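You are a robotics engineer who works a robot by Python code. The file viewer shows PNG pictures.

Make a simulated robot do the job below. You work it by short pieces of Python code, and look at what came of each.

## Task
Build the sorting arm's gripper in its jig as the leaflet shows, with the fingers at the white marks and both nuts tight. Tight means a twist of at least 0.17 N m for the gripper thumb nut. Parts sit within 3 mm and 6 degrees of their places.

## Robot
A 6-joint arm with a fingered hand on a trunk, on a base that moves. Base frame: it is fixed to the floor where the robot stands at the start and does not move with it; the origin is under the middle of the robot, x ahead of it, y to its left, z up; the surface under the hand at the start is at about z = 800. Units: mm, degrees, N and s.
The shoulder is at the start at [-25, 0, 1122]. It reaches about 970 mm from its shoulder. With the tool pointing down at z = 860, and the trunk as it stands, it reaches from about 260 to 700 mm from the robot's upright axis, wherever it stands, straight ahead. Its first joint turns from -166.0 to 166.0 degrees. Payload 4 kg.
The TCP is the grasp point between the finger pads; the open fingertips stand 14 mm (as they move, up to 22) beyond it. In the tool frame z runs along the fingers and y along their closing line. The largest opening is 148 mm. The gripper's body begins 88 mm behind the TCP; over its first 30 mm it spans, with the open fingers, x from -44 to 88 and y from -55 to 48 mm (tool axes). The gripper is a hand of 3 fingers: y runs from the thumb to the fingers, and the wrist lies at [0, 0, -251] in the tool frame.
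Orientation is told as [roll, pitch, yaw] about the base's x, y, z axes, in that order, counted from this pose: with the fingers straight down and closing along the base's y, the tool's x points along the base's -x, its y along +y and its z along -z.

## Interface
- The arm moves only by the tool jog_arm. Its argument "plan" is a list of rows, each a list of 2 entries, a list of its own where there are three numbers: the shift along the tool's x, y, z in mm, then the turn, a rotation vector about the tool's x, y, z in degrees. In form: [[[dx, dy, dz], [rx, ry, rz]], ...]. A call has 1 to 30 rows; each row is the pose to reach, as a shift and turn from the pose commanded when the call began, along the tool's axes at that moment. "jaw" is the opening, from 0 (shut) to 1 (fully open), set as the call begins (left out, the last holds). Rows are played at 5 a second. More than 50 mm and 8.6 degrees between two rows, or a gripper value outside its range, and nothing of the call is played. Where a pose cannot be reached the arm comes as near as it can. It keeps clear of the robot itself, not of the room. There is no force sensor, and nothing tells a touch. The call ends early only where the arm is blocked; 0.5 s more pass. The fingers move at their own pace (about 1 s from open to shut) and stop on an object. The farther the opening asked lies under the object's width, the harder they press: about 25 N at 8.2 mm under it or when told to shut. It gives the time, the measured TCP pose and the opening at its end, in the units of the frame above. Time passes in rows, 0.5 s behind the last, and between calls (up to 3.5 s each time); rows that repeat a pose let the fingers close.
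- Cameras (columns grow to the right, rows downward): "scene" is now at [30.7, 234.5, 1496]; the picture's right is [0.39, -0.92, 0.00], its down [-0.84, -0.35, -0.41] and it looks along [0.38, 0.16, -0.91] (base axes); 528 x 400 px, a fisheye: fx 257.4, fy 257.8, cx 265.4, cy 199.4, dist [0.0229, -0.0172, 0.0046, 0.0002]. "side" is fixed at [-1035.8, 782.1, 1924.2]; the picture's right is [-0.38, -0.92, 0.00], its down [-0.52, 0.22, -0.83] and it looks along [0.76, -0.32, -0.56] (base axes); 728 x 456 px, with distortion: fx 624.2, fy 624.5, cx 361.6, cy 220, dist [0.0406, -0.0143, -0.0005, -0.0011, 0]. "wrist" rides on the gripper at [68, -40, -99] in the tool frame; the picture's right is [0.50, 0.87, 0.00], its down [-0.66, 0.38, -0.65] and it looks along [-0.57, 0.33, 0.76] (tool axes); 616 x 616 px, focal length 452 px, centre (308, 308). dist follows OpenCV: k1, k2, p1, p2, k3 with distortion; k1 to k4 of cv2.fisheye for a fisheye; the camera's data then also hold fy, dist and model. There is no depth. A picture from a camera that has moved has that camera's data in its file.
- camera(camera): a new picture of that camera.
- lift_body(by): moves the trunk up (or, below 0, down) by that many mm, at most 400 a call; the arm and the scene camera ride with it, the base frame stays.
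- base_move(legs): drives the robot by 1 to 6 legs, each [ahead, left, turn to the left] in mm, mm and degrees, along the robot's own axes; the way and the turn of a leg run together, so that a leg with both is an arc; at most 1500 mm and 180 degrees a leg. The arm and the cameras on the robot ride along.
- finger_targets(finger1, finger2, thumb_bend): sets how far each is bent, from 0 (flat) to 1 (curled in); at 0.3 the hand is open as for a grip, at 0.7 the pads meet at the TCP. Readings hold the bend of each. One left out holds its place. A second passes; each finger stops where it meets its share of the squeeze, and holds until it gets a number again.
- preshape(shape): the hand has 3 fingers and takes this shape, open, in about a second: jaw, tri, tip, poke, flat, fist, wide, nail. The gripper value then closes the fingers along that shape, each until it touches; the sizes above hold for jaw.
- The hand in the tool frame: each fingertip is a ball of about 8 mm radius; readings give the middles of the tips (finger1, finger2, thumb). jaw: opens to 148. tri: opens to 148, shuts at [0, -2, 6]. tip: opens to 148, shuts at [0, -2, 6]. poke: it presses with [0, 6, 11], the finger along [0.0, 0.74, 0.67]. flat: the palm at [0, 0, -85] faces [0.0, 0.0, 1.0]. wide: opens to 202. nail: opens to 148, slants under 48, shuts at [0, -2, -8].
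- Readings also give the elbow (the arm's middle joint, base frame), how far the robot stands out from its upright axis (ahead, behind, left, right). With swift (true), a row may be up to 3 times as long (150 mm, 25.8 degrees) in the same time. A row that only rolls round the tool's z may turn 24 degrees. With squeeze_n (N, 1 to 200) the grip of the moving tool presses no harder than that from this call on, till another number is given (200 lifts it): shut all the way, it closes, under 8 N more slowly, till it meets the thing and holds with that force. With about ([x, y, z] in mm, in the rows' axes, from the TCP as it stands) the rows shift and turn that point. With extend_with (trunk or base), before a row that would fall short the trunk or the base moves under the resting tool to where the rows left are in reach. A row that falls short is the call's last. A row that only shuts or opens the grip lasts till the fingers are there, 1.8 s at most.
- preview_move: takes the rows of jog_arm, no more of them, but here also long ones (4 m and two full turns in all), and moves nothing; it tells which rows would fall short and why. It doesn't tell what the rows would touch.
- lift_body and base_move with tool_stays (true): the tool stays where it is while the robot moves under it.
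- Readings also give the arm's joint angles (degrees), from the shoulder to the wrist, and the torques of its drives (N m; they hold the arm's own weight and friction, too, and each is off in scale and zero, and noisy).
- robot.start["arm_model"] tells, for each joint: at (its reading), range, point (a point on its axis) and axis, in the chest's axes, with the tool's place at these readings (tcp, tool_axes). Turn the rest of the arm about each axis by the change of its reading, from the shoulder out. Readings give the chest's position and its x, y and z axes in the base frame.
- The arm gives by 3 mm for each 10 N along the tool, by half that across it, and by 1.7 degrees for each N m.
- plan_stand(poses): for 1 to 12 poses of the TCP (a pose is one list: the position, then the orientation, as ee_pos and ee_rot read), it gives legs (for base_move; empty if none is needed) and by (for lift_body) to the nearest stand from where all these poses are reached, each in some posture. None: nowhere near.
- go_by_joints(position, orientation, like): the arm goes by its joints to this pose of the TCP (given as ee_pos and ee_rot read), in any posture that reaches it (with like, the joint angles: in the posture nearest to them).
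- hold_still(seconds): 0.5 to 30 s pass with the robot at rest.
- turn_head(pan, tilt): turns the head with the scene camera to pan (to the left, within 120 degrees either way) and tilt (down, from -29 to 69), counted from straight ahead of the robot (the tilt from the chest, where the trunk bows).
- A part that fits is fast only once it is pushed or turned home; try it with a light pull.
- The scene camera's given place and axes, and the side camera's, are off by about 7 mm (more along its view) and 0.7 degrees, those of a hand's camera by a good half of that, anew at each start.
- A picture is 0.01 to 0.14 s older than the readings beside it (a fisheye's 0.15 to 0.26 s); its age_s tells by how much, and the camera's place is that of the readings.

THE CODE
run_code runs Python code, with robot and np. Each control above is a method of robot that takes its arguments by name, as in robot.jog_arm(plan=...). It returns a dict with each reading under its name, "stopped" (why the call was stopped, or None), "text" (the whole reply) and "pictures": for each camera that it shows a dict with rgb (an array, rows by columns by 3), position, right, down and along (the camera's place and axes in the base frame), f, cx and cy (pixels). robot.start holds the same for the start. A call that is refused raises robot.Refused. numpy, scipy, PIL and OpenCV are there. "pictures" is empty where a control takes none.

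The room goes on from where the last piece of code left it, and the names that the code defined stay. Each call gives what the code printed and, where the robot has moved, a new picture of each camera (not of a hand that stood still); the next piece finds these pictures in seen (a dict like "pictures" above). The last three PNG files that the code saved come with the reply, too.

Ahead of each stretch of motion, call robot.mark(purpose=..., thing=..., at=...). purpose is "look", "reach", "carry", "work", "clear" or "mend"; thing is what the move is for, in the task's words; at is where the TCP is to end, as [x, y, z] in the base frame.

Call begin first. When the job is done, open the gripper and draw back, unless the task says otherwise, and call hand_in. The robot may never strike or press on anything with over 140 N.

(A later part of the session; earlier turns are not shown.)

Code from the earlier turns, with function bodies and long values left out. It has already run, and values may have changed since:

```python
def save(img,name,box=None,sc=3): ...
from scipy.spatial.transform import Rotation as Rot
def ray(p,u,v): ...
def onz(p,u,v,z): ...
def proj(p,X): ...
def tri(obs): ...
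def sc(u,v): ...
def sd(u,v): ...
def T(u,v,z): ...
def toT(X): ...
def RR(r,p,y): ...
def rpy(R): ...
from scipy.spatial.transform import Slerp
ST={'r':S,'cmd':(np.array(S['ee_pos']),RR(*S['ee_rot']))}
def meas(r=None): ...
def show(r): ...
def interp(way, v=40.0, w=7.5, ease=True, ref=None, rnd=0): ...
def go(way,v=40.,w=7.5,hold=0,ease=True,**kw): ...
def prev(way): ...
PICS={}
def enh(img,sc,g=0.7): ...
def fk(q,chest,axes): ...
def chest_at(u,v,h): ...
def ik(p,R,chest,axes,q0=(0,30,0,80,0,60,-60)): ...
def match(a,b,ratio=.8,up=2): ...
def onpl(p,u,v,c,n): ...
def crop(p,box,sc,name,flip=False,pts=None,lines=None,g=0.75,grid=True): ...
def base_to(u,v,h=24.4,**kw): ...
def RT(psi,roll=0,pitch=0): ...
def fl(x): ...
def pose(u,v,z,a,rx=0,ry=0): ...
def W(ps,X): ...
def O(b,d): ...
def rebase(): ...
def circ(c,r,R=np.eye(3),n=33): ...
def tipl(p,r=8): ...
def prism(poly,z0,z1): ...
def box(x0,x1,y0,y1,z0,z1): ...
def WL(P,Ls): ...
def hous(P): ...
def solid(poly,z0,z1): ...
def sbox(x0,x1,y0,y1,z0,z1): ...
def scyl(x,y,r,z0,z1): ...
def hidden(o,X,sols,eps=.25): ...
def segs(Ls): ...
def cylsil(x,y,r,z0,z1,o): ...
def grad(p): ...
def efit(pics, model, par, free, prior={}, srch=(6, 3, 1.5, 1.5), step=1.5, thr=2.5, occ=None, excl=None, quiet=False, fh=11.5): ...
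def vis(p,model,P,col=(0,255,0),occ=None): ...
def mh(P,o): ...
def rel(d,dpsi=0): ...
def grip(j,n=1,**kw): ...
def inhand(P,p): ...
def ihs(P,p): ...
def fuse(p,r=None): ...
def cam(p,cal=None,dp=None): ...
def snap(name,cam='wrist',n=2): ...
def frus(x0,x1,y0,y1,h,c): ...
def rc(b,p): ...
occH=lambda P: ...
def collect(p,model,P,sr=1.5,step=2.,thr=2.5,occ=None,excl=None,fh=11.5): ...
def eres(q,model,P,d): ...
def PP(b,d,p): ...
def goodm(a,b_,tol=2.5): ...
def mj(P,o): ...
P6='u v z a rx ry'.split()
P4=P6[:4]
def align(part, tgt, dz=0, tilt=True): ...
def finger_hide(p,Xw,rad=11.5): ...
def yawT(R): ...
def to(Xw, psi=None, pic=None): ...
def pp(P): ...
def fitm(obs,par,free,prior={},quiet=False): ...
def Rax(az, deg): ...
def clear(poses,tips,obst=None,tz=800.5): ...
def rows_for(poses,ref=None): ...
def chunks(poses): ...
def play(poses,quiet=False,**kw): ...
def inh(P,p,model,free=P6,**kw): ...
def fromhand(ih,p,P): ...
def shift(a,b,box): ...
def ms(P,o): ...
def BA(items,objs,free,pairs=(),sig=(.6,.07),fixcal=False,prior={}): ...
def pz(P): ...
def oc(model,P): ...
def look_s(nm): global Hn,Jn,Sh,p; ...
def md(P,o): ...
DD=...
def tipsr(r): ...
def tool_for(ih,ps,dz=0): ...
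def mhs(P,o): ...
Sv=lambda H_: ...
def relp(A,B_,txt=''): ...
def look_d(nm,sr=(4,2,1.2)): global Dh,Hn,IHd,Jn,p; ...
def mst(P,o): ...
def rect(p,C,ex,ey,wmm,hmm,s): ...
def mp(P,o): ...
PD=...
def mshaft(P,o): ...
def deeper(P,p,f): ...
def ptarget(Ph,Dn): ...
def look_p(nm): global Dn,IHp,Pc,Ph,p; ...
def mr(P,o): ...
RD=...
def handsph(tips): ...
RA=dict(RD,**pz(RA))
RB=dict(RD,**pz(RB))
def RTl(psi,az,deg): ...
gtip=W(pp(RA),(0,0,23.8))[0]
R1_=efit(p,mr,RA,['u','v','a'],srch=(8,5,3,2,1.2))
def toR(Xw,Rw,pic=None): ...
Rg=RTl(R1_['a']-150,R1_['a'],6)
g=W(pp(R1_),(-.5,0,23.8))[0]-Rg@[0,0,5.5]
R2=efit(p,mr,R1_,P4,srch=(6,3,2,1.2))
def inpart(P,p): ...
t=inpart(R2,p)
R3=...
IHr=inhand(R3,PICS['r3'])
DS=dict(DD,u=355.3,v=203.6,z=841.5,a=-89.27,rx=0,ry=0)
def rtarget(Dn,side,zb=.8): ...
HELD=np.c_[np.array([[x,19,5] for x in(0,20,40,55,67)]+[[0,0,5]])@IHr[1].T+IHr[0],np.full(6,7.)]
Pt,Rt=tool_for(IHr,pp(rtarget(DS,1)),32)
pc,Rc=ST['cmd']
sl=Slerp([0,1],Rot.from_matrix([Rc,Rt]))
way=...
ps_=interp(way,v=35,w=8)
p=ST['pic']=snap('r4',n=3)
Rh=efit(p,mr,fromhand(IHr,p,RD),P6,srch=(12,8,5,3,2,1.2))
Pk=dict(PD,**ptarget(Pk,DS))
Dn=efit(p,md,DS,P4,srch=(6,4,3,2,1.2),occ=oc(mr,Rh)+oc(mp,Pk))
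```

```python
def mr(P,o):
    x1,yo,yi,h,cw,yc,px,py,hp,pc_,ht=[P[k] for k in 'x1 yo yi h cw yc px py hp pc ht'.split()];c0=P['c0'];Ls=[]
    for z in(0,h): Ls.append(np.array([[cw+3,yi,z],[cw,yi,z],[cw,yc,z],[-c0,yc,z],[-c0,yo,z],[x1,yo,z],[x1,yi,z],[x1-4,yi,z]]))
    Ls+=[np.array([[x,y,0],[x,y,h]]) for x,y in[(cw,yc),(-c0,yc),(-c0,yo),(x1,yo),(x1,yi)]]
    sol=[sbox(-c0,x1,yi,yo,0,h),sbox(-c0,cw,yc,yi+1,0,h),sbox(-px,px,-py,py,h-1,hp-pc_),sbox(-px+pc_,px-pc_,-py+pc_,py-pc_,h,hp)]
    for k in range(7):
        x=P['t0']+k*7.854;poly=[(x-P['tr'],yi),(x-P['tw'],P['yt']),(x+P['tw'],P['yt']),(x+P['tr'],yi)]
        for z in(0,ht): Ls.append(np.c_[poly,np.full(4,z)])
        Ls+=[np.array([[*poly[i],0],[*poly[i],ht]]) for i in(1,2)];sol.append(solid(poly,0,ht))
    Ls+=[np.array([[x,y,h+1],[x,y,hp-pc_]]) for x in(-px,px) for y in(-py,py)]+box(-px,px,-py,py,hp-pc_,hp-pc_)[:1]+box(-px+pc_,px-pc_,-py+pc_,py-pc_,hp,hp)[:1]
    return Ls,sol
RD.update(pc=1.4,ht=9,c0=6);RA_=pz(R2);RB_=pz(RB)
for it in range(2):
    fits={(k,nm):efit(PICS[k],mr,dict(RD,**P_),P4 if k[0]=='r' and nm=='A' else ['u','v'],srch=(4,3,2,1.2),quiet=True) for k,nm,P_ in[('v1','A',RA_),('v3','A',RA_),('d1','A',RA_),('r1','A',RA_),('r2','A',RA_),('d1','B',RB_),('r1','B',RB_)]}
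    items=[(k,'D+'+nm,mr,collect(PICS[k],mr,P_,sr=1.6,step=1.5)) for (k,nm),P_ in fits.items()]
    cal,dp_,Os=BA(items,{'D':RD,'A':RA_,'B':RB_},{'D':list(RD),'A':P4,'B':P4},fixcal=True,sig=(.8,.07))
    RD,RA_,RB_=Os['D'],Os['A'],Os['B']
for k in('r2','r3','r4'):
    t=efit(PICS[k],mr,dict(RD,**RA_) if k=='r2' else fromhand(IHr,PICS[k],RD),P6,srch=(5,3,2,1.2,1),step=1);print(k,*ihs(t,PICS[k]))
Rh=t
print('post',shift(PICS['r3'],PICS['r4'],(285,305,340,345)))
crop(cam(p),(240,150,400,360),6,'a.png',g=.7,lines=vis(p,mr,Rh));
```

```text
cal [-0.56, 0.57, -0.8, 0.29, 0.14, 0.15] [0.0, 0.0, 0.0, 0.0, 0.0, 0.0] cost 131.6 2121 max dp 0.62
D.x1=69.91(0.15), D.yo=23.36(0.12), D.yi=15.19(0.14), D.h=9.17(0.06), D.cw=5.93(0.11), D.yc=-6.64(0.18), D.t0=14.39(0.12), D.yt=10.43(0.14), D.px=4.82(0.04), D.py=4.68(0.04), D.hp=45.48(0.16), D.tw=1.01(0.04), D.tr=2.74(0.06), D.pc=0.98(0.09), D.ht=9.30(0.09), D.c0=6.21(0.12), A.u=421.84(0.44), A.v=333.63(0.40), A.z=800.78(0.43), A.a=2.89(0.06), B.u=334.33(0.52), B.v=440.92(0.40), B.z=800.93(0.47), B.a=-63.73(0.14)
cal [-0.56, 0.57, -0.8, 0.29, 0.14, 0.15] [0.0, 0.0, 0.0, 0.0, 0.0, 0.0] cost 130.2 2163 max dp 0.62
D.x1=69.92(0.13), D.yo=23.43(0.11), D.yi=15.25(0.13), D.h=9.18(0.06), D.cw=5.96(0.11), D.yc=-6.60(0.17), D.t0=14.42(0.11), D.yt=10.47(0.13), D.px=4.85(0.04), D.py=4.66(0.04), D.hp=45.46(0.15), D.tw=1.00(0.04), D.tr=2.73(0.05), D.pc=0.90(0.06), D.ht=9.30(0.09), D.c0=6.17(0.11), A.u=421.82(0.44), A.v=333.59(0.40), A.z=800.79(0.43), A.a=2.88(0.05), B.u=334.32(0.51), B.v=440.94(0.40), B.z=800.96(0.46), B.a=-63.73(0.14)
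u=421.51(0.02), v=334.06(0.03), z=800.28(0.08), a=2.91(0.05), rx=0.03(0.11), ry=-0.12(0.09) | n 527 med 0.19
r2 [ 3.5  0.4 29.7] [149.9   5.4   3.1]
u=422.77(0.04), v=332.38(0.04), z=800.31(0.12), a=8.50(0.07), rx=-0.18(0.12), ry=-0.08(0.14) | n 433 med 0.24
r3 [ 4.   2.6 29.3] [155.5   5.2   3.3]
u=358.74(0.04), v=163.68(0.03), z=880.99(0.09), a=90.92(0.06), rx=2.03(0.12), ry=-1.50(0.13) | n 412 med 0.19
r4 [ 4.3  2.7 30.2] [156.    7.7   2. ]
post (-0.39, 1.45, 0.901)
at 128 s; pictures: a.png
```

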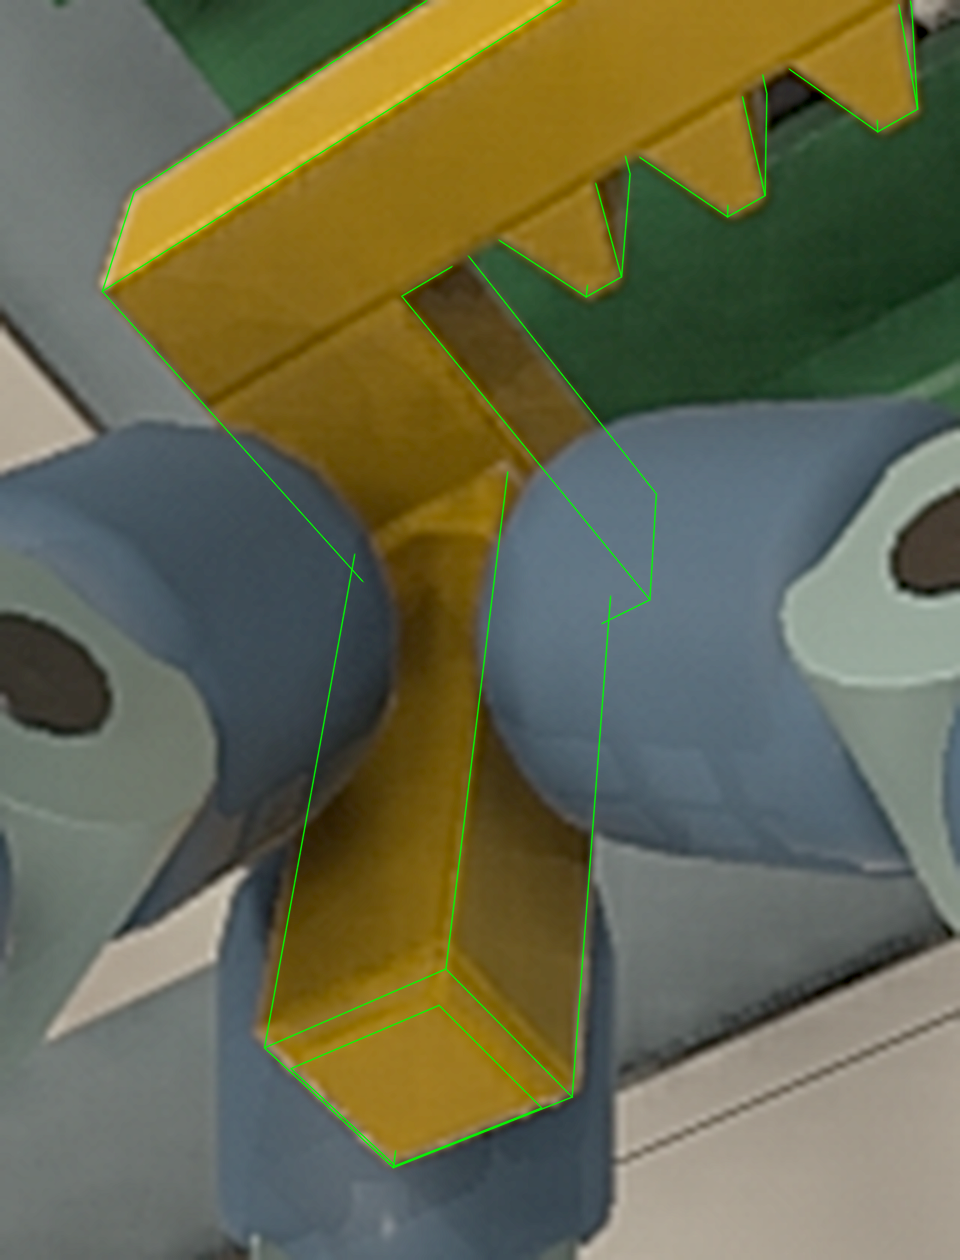

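```python
import inspect
p=PICS['r4'];IHr=inhand(Rh,p)
tg=rtarget(Dn,1)
relp(Dn,Rh,'rack in deck');relp(Dn,tg,'tgt')
crop(cam(p),(0,0,616,616),1.6,'a.png')
```

```text
rack in deck [40.63, 2.9, 39.77] [-2.34, -3.19, -179.61]
tgt [41.8, -0.15, 7.2] [-0.0, -0.0, -180.0]
at 128 s; pictures: a.png
```

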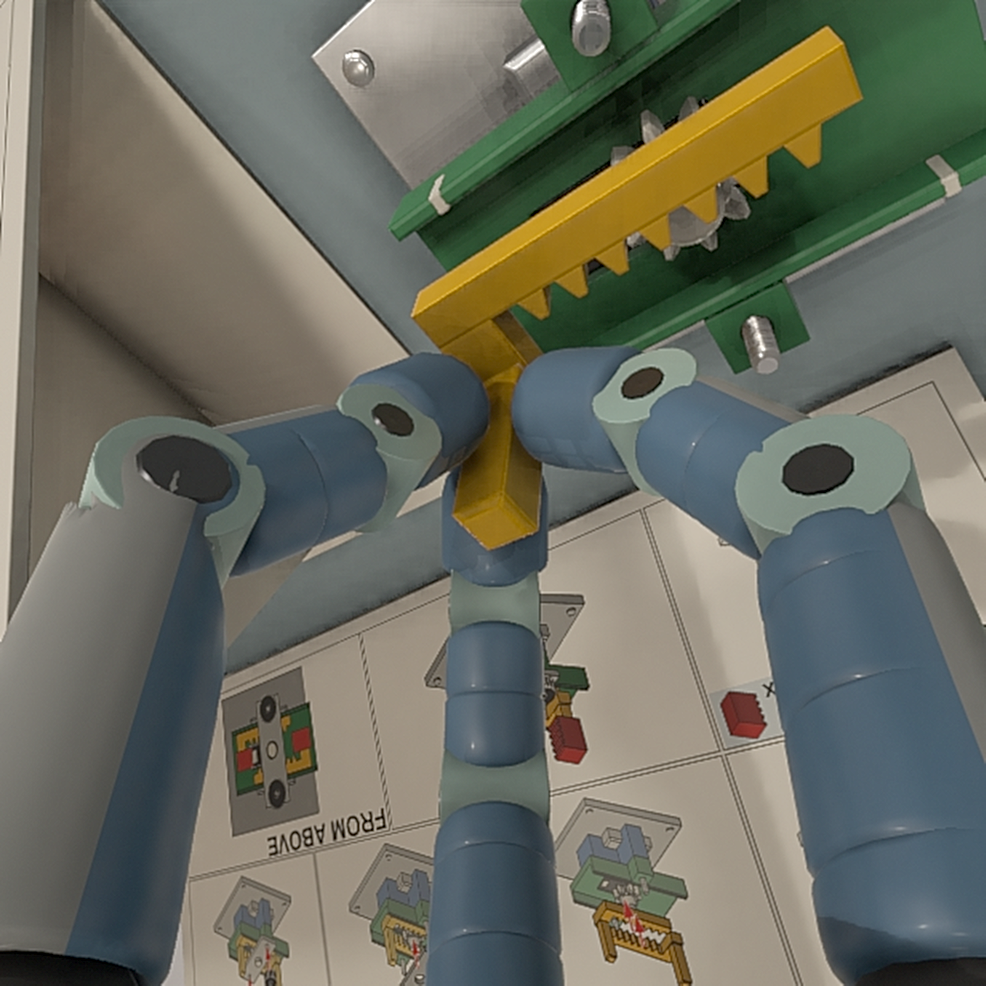

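```python
p=PICS['r4']
crop(cam(p),(230,0,570,360),3.2,'a.png',lines=vis(p,mr,Rh,(255,0,0))+vis(p,md,Dn,(0,255,255),occ=oc(mr,Rh)))
crop(cam(p),(230,0,570,360),3.2,'b.png')
for nm in ['r2','r3','r4']:
    if nm in PICS:
        q=PICS[nm];P0=fromhand(IHr,q,Rh)
        P1=efit([q],mr,P0,['u','v','z','a','rx','ry'],srch=(3,1.5,1.5,1.5))
        print(nm,ihs(P1,q))
```

```text
u=423.11(0.08), v=333.63(0.14), z=801.12(0.30), a=7.90(0.20), rx=2.15(0.32), ry=-0.65(0.30) | n 177 med 0.47
r2 (array([ 4.5,  1.6, 28.7]), array([155.1,   6.8,   1.4]))
u=422.80(0.05), v=332.35(0.06), z=800.21(0.15), a=8.54(0.08), rx=-0.15(0.14), ry=-0.18(0.18) | n 292 med 0.27
r3 (array([ 4. ,  2.7, 29.4]), array([155.5,   5.3,   3.3]))
u=358.74(0.05), v=163.71(0.05), z=881.02(0.12), a=90.97(0.08), rx=1.94(0.14), ry=-1.66(0.19) | n 284 med 0.23
r4 (array([ 4.3,  2.7, 30.2]), array([156. ,   7.8,   2.1]))
at 128 s; pictures: a.png, b.png
```

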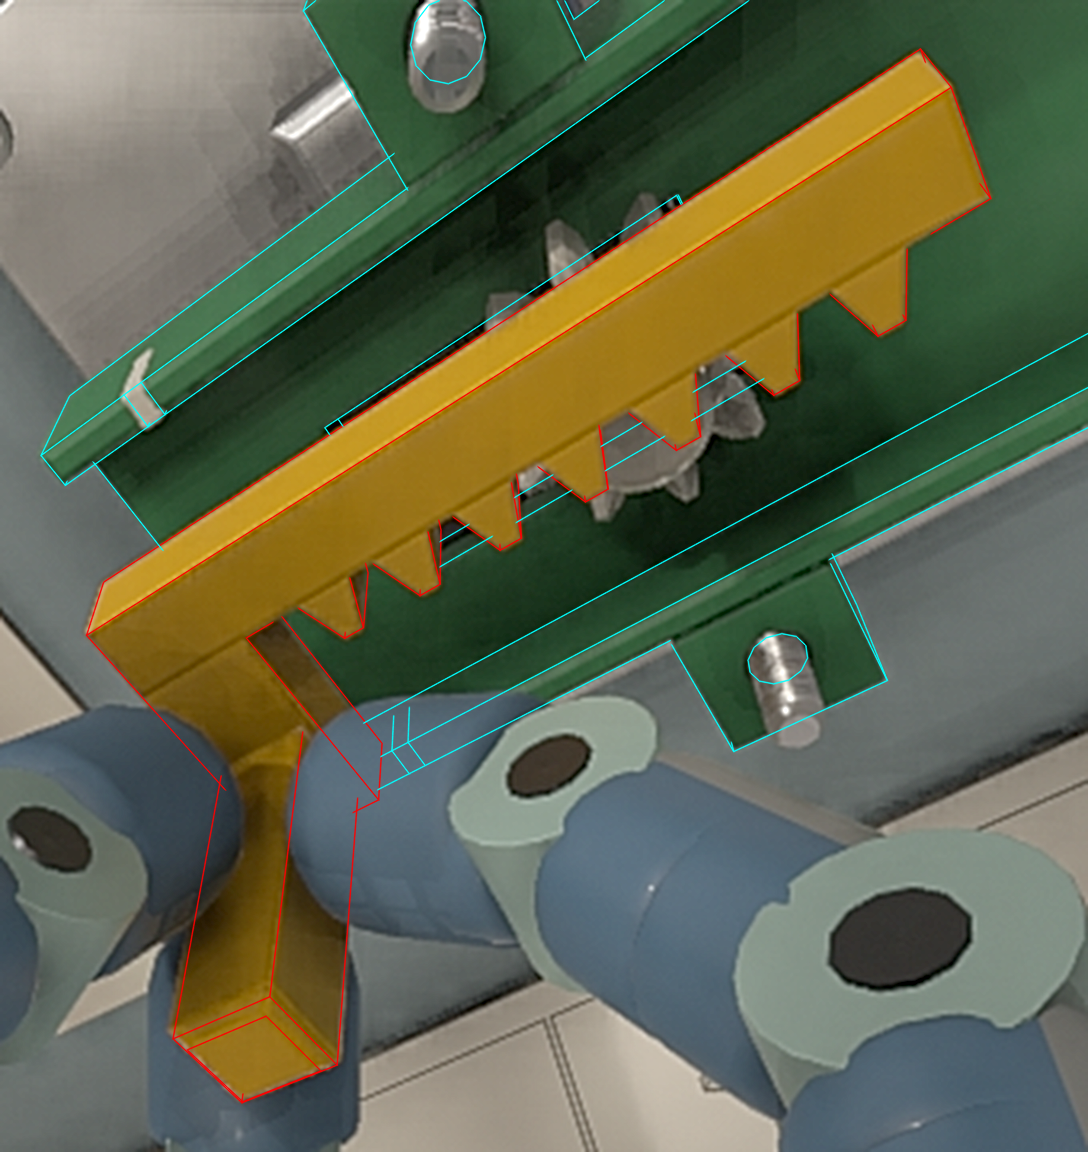

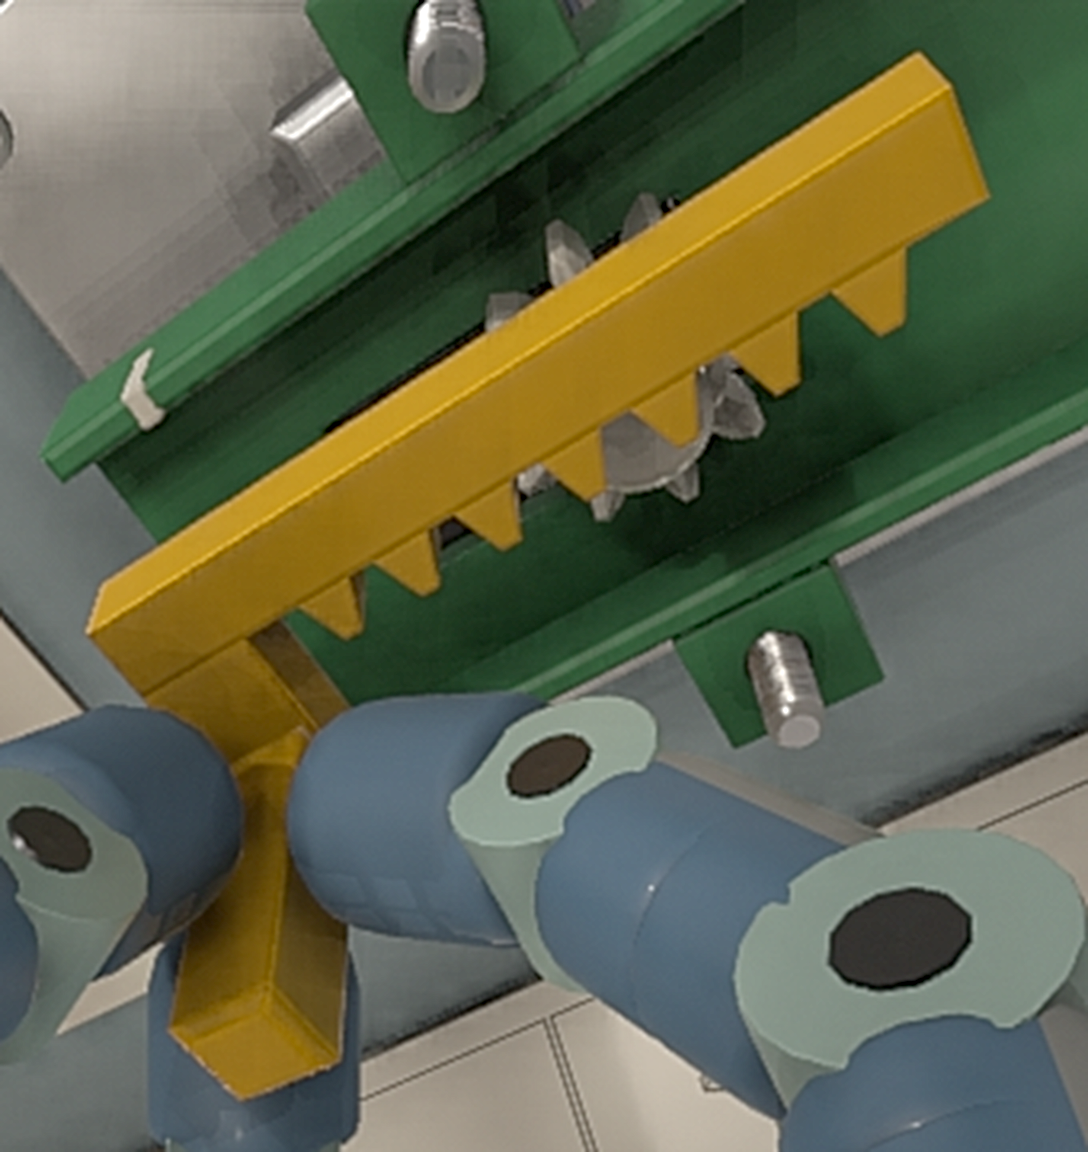

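```python
ST['pic']=PICS['r4']
w1=align(Rh,rtarget(Dn,1),13.5)
robot.mark(purpose='carry',thing='gripper rack finger',at=(w1[0]-[0,0,13.5]).tolist())
go([w1],v=12)
p=snap('r5');ST['pic']=p
def look_rack(p,other=None,Dp=None):
    global Rh,Dn,IHr
    P0=fromhand(IHr,p,Rh)
    occ_=(oc(md,Dp or Dn) if P0['z']<Dn['z']+18 else [])
    Rh=efit([p],mr,P0,['u','v','z','a','rx','ry'],srch=(3,1.5,1.5,1.5),occ=occ_)
    Dn=efit([p],md,Dp or Dn,['u','v','z','a'],srch=(5,3,1.5,1.5),occ=oc(mr,Rh)+oc(mp,Pk)+(other or []))
    IHr=inhand(Rh,p);print('inhand',ihs(Rh,p))
    relp(Dn,Rh,'rack in deck');print('tilt',round(Rh['rx'],2),round(Rh['ry'],2))
look_rack(p)
crop(cam(p),(200,0,600,400),2.7,'a.png',lines=vis(p,mr,Rh,(255,0,0))+vis(p,md,Dn,(0,255,255),occ=oc(mr,Rh)))
crop(cam(p),(200,0,600,400),2.7,'b.png')
```

```text
move T [-4.14, -0.41, -19.07] turn [-1.47, -2.05, -0.35]
t 128.9 pos [255.7, 294.8, 892.2] T [354.6 162.8 892.2] rot [-2.0, -7.9, -41.1] gap 6.3 stopped None
  q [22.2, 17.8, 0.0, 132.4, -12.7, 18.5, -35.2] tau [-0.12, -13.83, 0.26, -1.85, 0.09, 0.23, -0.01] base [-102.0, 320.0, 23.6] chest [-151.6, 299.6, 1125.0]
  tips [[9.9, 5.5, 5.3], [-10.3, 5.2, 7.3], [-0.6, -9.8, 6.2]] bend [0.68, 0.67, 0.69]
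u=355.91(0.05), v=162.98(0.04), z=861.54(0.11), a=91.10(0.08), rx=0.06(0.14), ry=0.13(0.17) | n 286 med 0.22
u=355.63(0.04), v=204.97(0.03), z=841.46(0.09), a=-89.46(0.03) | n 356 med 0.28
inhand (array([ 4.4,  2.6, 30.2]), array([156.5,   7.9,   1.9]))
rack in deck [42.0, -0.11, 20.08] [0.2, -0.1, -179.44]
tilt 0.06 0.13
at 129 s; pictures: scene, wrist, side, a.png, b.png
```

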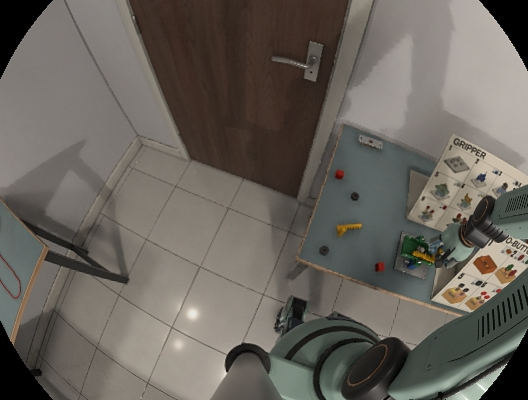

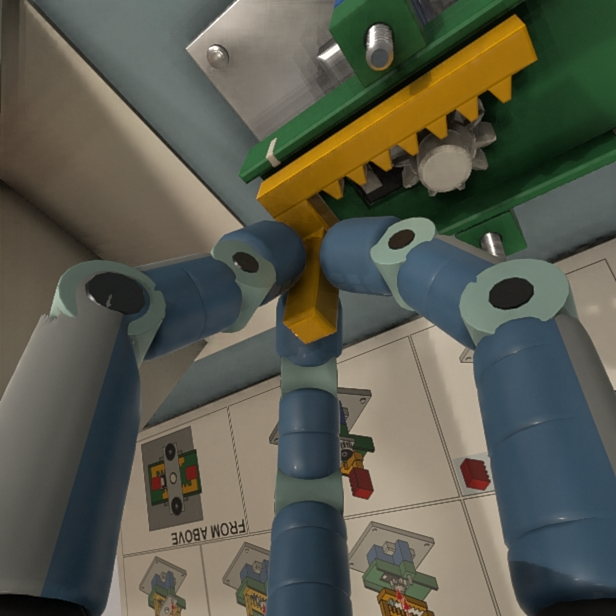

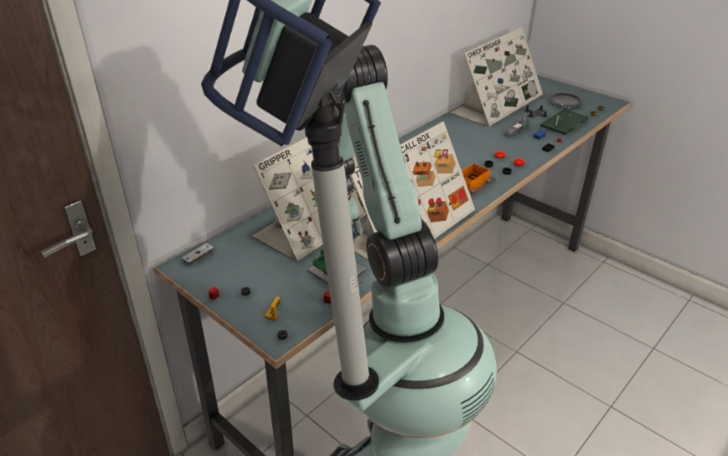

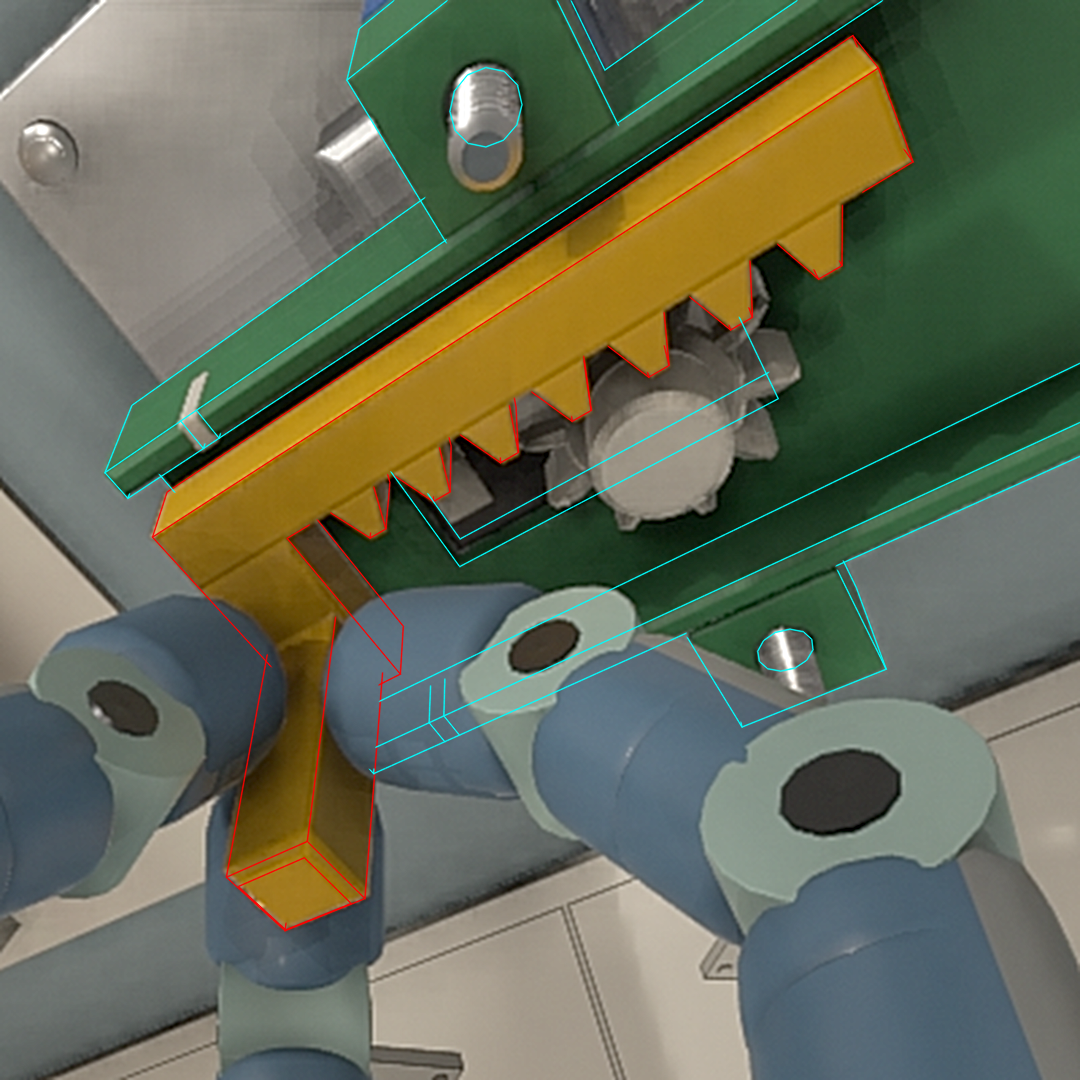

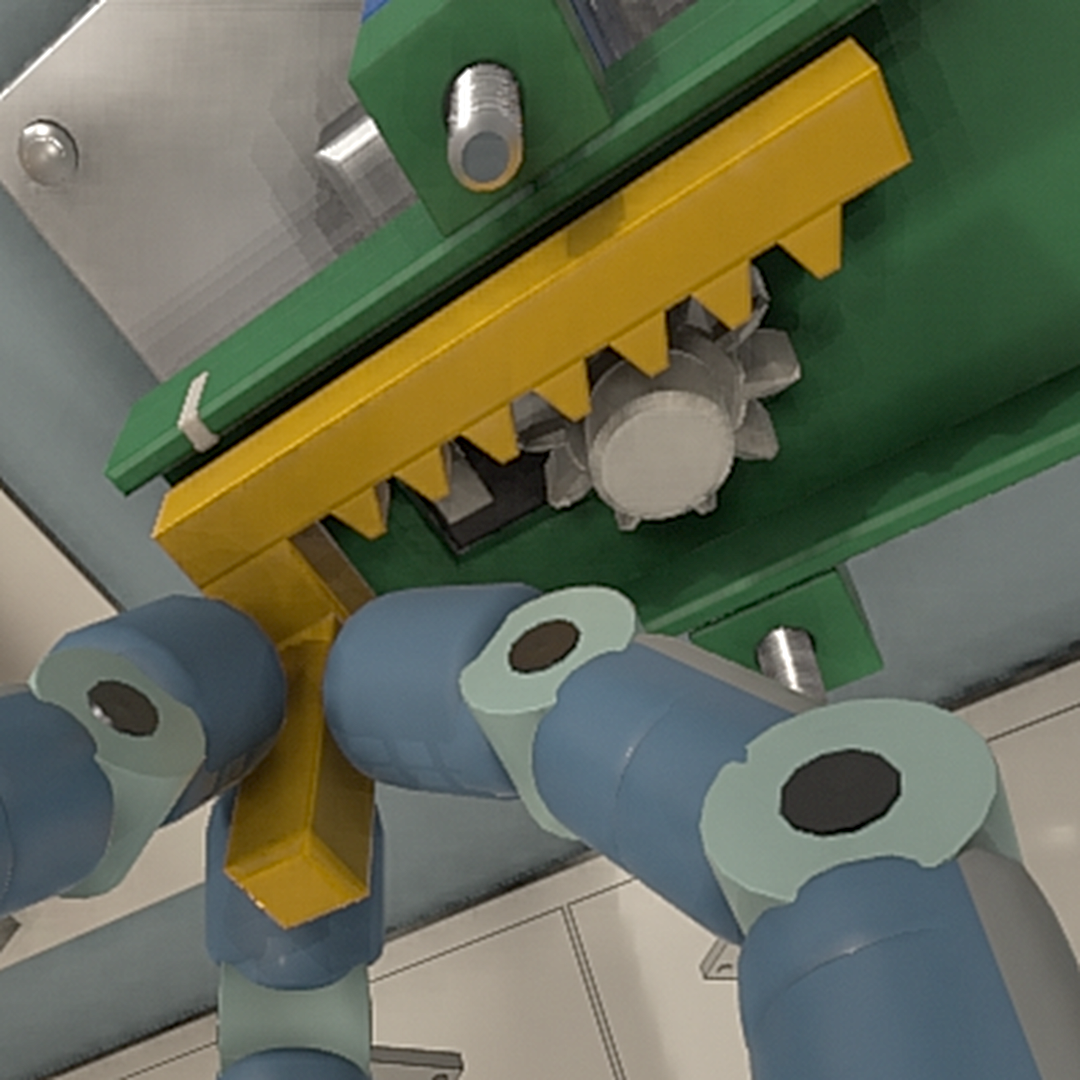

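```python
Pn=efit([p],mp,dict(Pk,u=Dn['u']-.3,v=Dn['v']+.2),['u','v','z','a'],srch=(4,2,1.5,1.5),occ=oc(mr,Rh),prior={'z':(Dn['z']+7.1,.3)})
relp(Dn,Pn,'pinion in deck');print('phase',(Pn['a']-Dn['a']-90+18)%36-18)
w1=align(Rh,rtarget(Dn,1),11.5)
w2=align(Rh,rtarget(Dn,1),5)
go([w1,w2],v=3,ease=False)
p=snap('r6');ST['pic']=p
look_rack(p)
crop(cam(p),(200,0,600,400),2.7,'a.png',lines=vis(p,mr,Rh,(255,0,0),occ=oc(md,Dn))+vis(p,md,Dn,(0,255,255),occ=oc(mr,Rh)))
crop(cam(p),(200,0,600,400),2.7,'b.png')
```

```text
u=354.81(0.20), v=204.73(0.05), z=849.36(0.36), a=144.90(0.21) | n 130 med 0.31
pinion in deck [0.23, -0.83, 7.89] [-0.0, -0.0, -125.64]
phase 0.36123115526140737
move T [-0.08, 0.14, -1.38] turn [0.13, -0.06, -0.56]
move T [-0.08, 0.14, -7.88] turn [0.13, -0.06, -0.56]
t 129.7 pos [255.6, 294.2, 883.3] T [354.3 162.3 883.3] rot [-2.2, -8.0, -41.3] gap 6.6 stopped None
  q [22.0, 19.1, 0.0, 132.5, -14.0, 17.3, -33.1] tau [0.0, -13.83, 0.15, -1.61, 0.07, 0.14, 0.03] base [-102.0, 320.0, 23.6] chest [-151.5, 299.7, 1125.0]
  tips [[9.9, 5.5, 5.3], [-10.1, 6.5, 6.9], [-0.6, -9.8, 6.2]] bend [0.68, 0.68, 0.68]
u=355.53(0.09), v=163.14(0.05), z=852.87(0.14), a=91.23(0.10), rx=-0.15(0.26), ry=0.60(0.22) | n 228 med 0.28
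u=355.52(0.04), v=204.32(0.04), z=840.75(0.08), a=-89.37(0.03) | n 282 med 0.31
inhand (array([ 4.3,  2.5, 29.9]), array([157. ,   7.4,   2. ]))
rack in deck [41.19, -0.45, 12.11] [0.94, 0.24, -179.4]
tilt -0.15 0.6
at 130 s; pictures: scene, wrist, side, a.png, b.png
```

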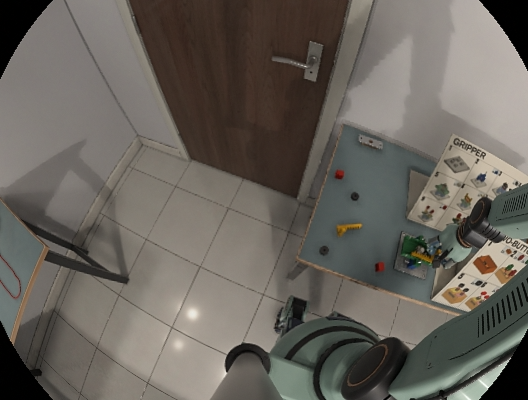

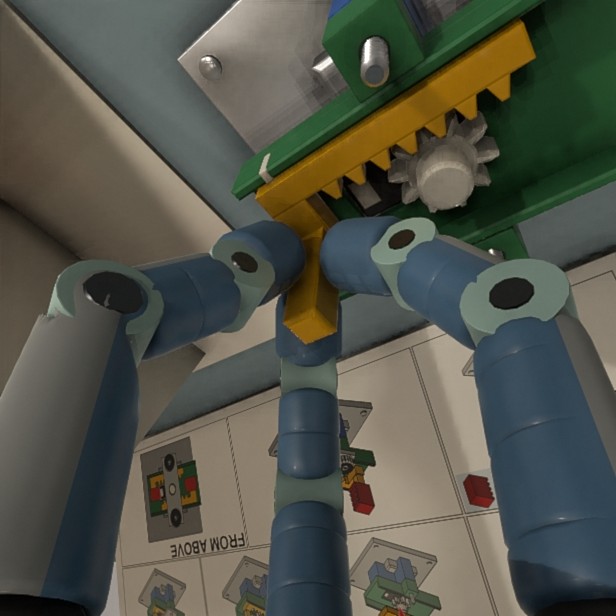

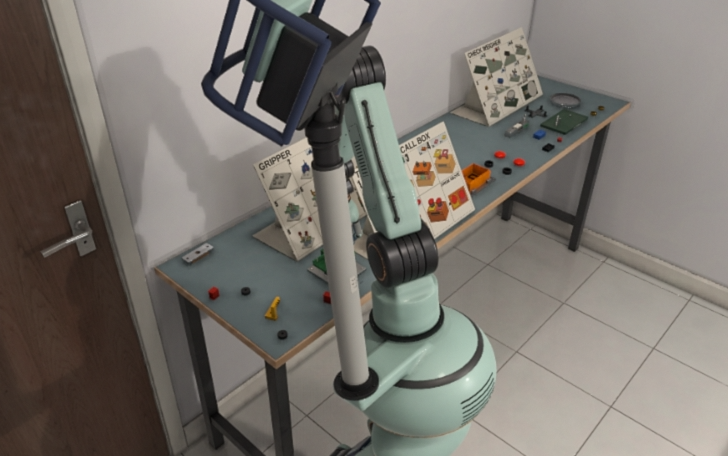

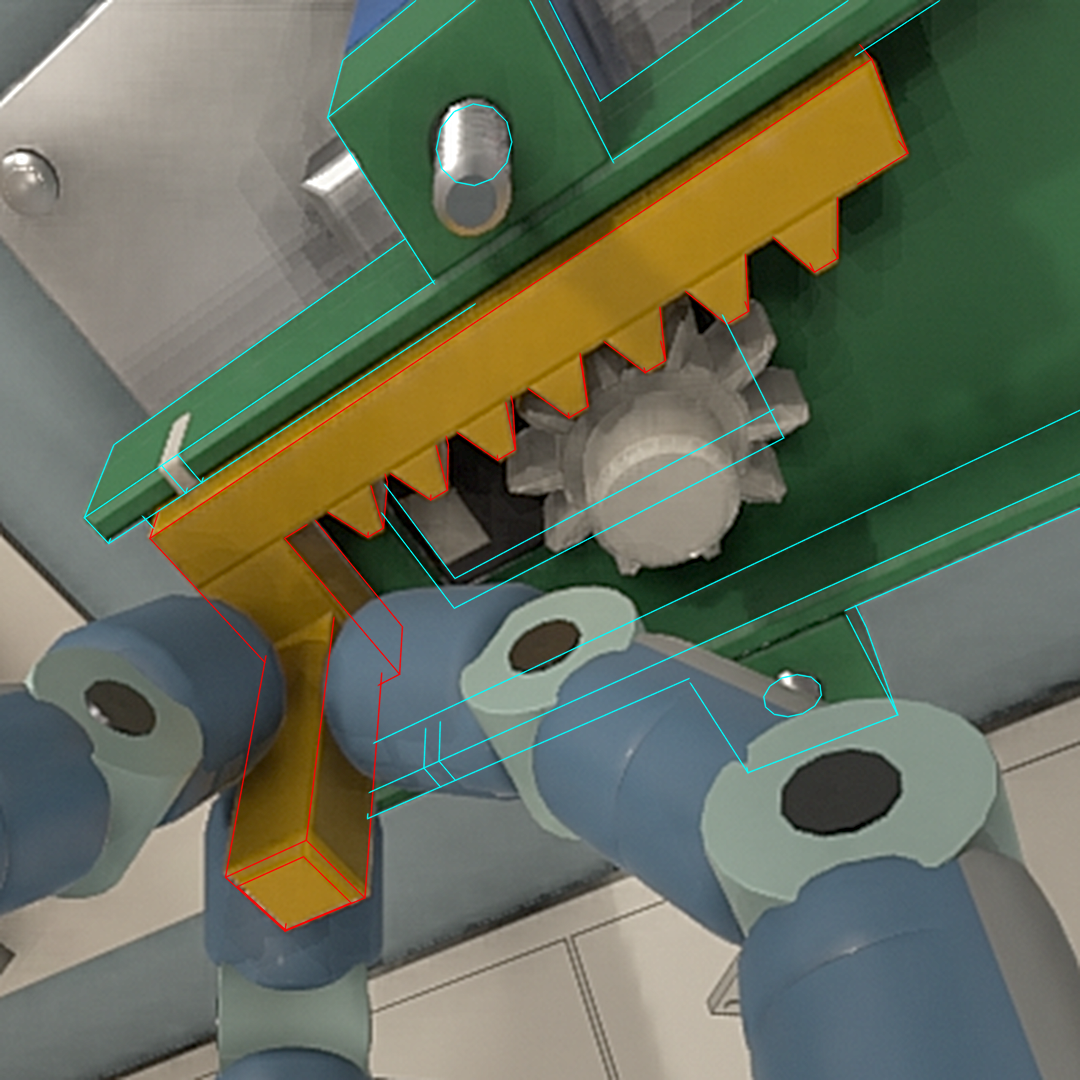

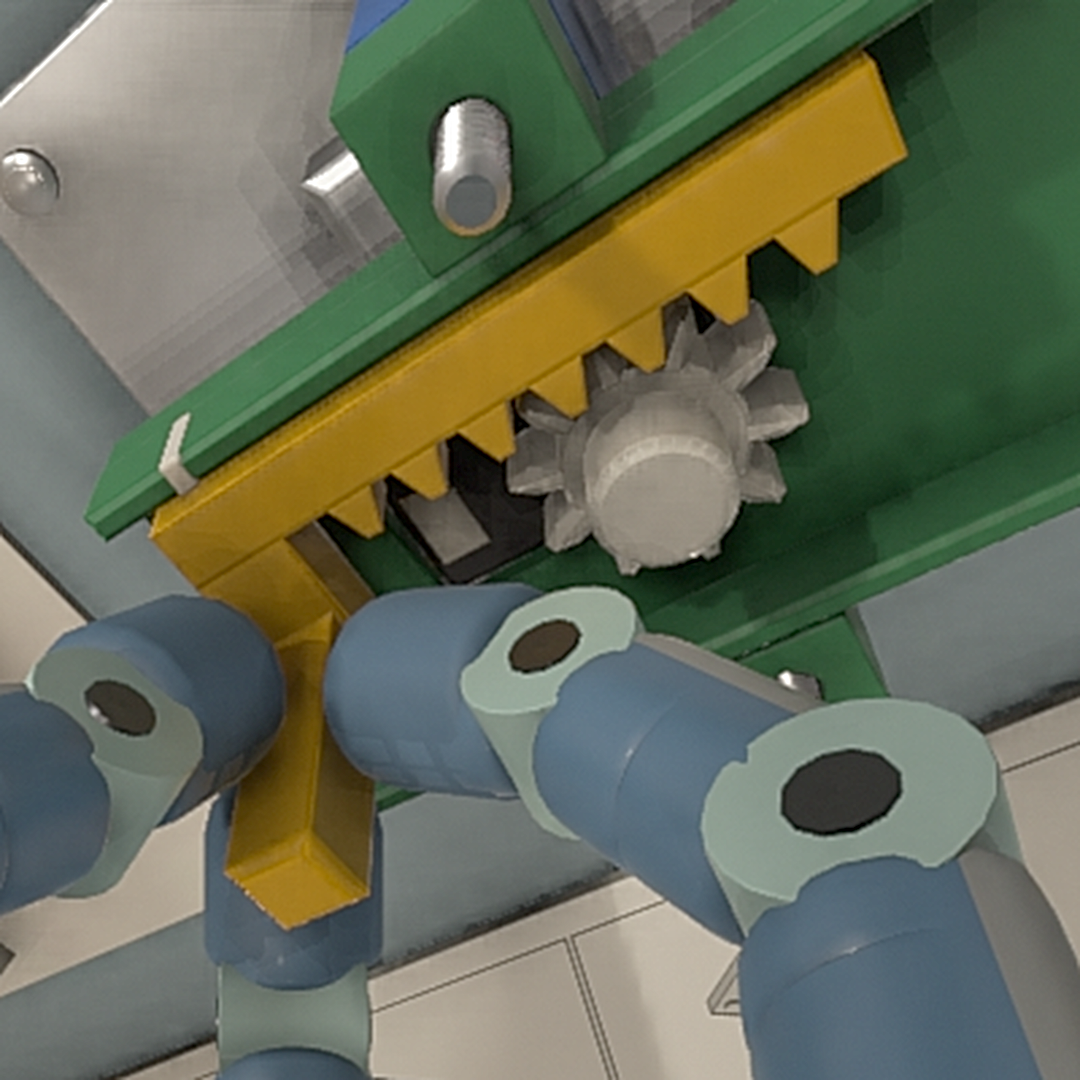

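```python
w2=align(Rh,rtarget(Dn,1),-0.6,tilt=False)
go([w2],v=3,ease=False)
p=snap('r7');ST['pic']=p
look_rack(p)
crop(cam(p),(200,0,600,400),2.7,'a.png',lines=vis(p,mr,Rh,(255,0,0),occ=oc(md,Dn))+vis(p,md,Dn,(0,255,255),occ=oc(mr,Rh)))
crop(cam(p),(200,0,600,400),2.7,'b.png')
```

```text
move T [0.3, -0.6, -5.51] turn [0.0, 0.0, -0.6]
t 130.4 pos [255.4, 293.8, 878.4] T [354.  162.1 878.4] rot [-2.2, -7.8, -42.0] gap 6.5 stopped None
  q [21.9, 19.9, 0.0, 132.5, -14.7, 16.7, -31.9] tau [0.39, -14.13, 0.17, -1.36, 0.13, 0.21, -0.04] base [-102.0, 320.0, 23.6] chest [-151.5, 299.7, 1125.1]
  tips [[9.9, 5.5, 5.3], [-10.1, 6.5, 6.9], [-0.6, -9.8, 6.2]] bend [0.68, 0.68, 0.69]
u=354.24(0.08), v=163.40(0.06), z=849.27(0.15), a=89.78(0.11), rx=-0.14(0.24), ry=0.37(0.24) | n 224 med 0.25
u=354.87(0.04), v=204.54(0.04), z=841.49(0.09), a=-89.60(0.04) | n 272 med 0.37
inhand (array([ 4.7,  2.1, 29. ]), array([156.1,   7.5,   2.1]))
rack in deck [41.13, -0.92, 7.78] [-0.58, -0.21, 179.38]
tilt -0.14 0.37
at 130 s; pictures: scene, wrist, side, a.png, b.png
```

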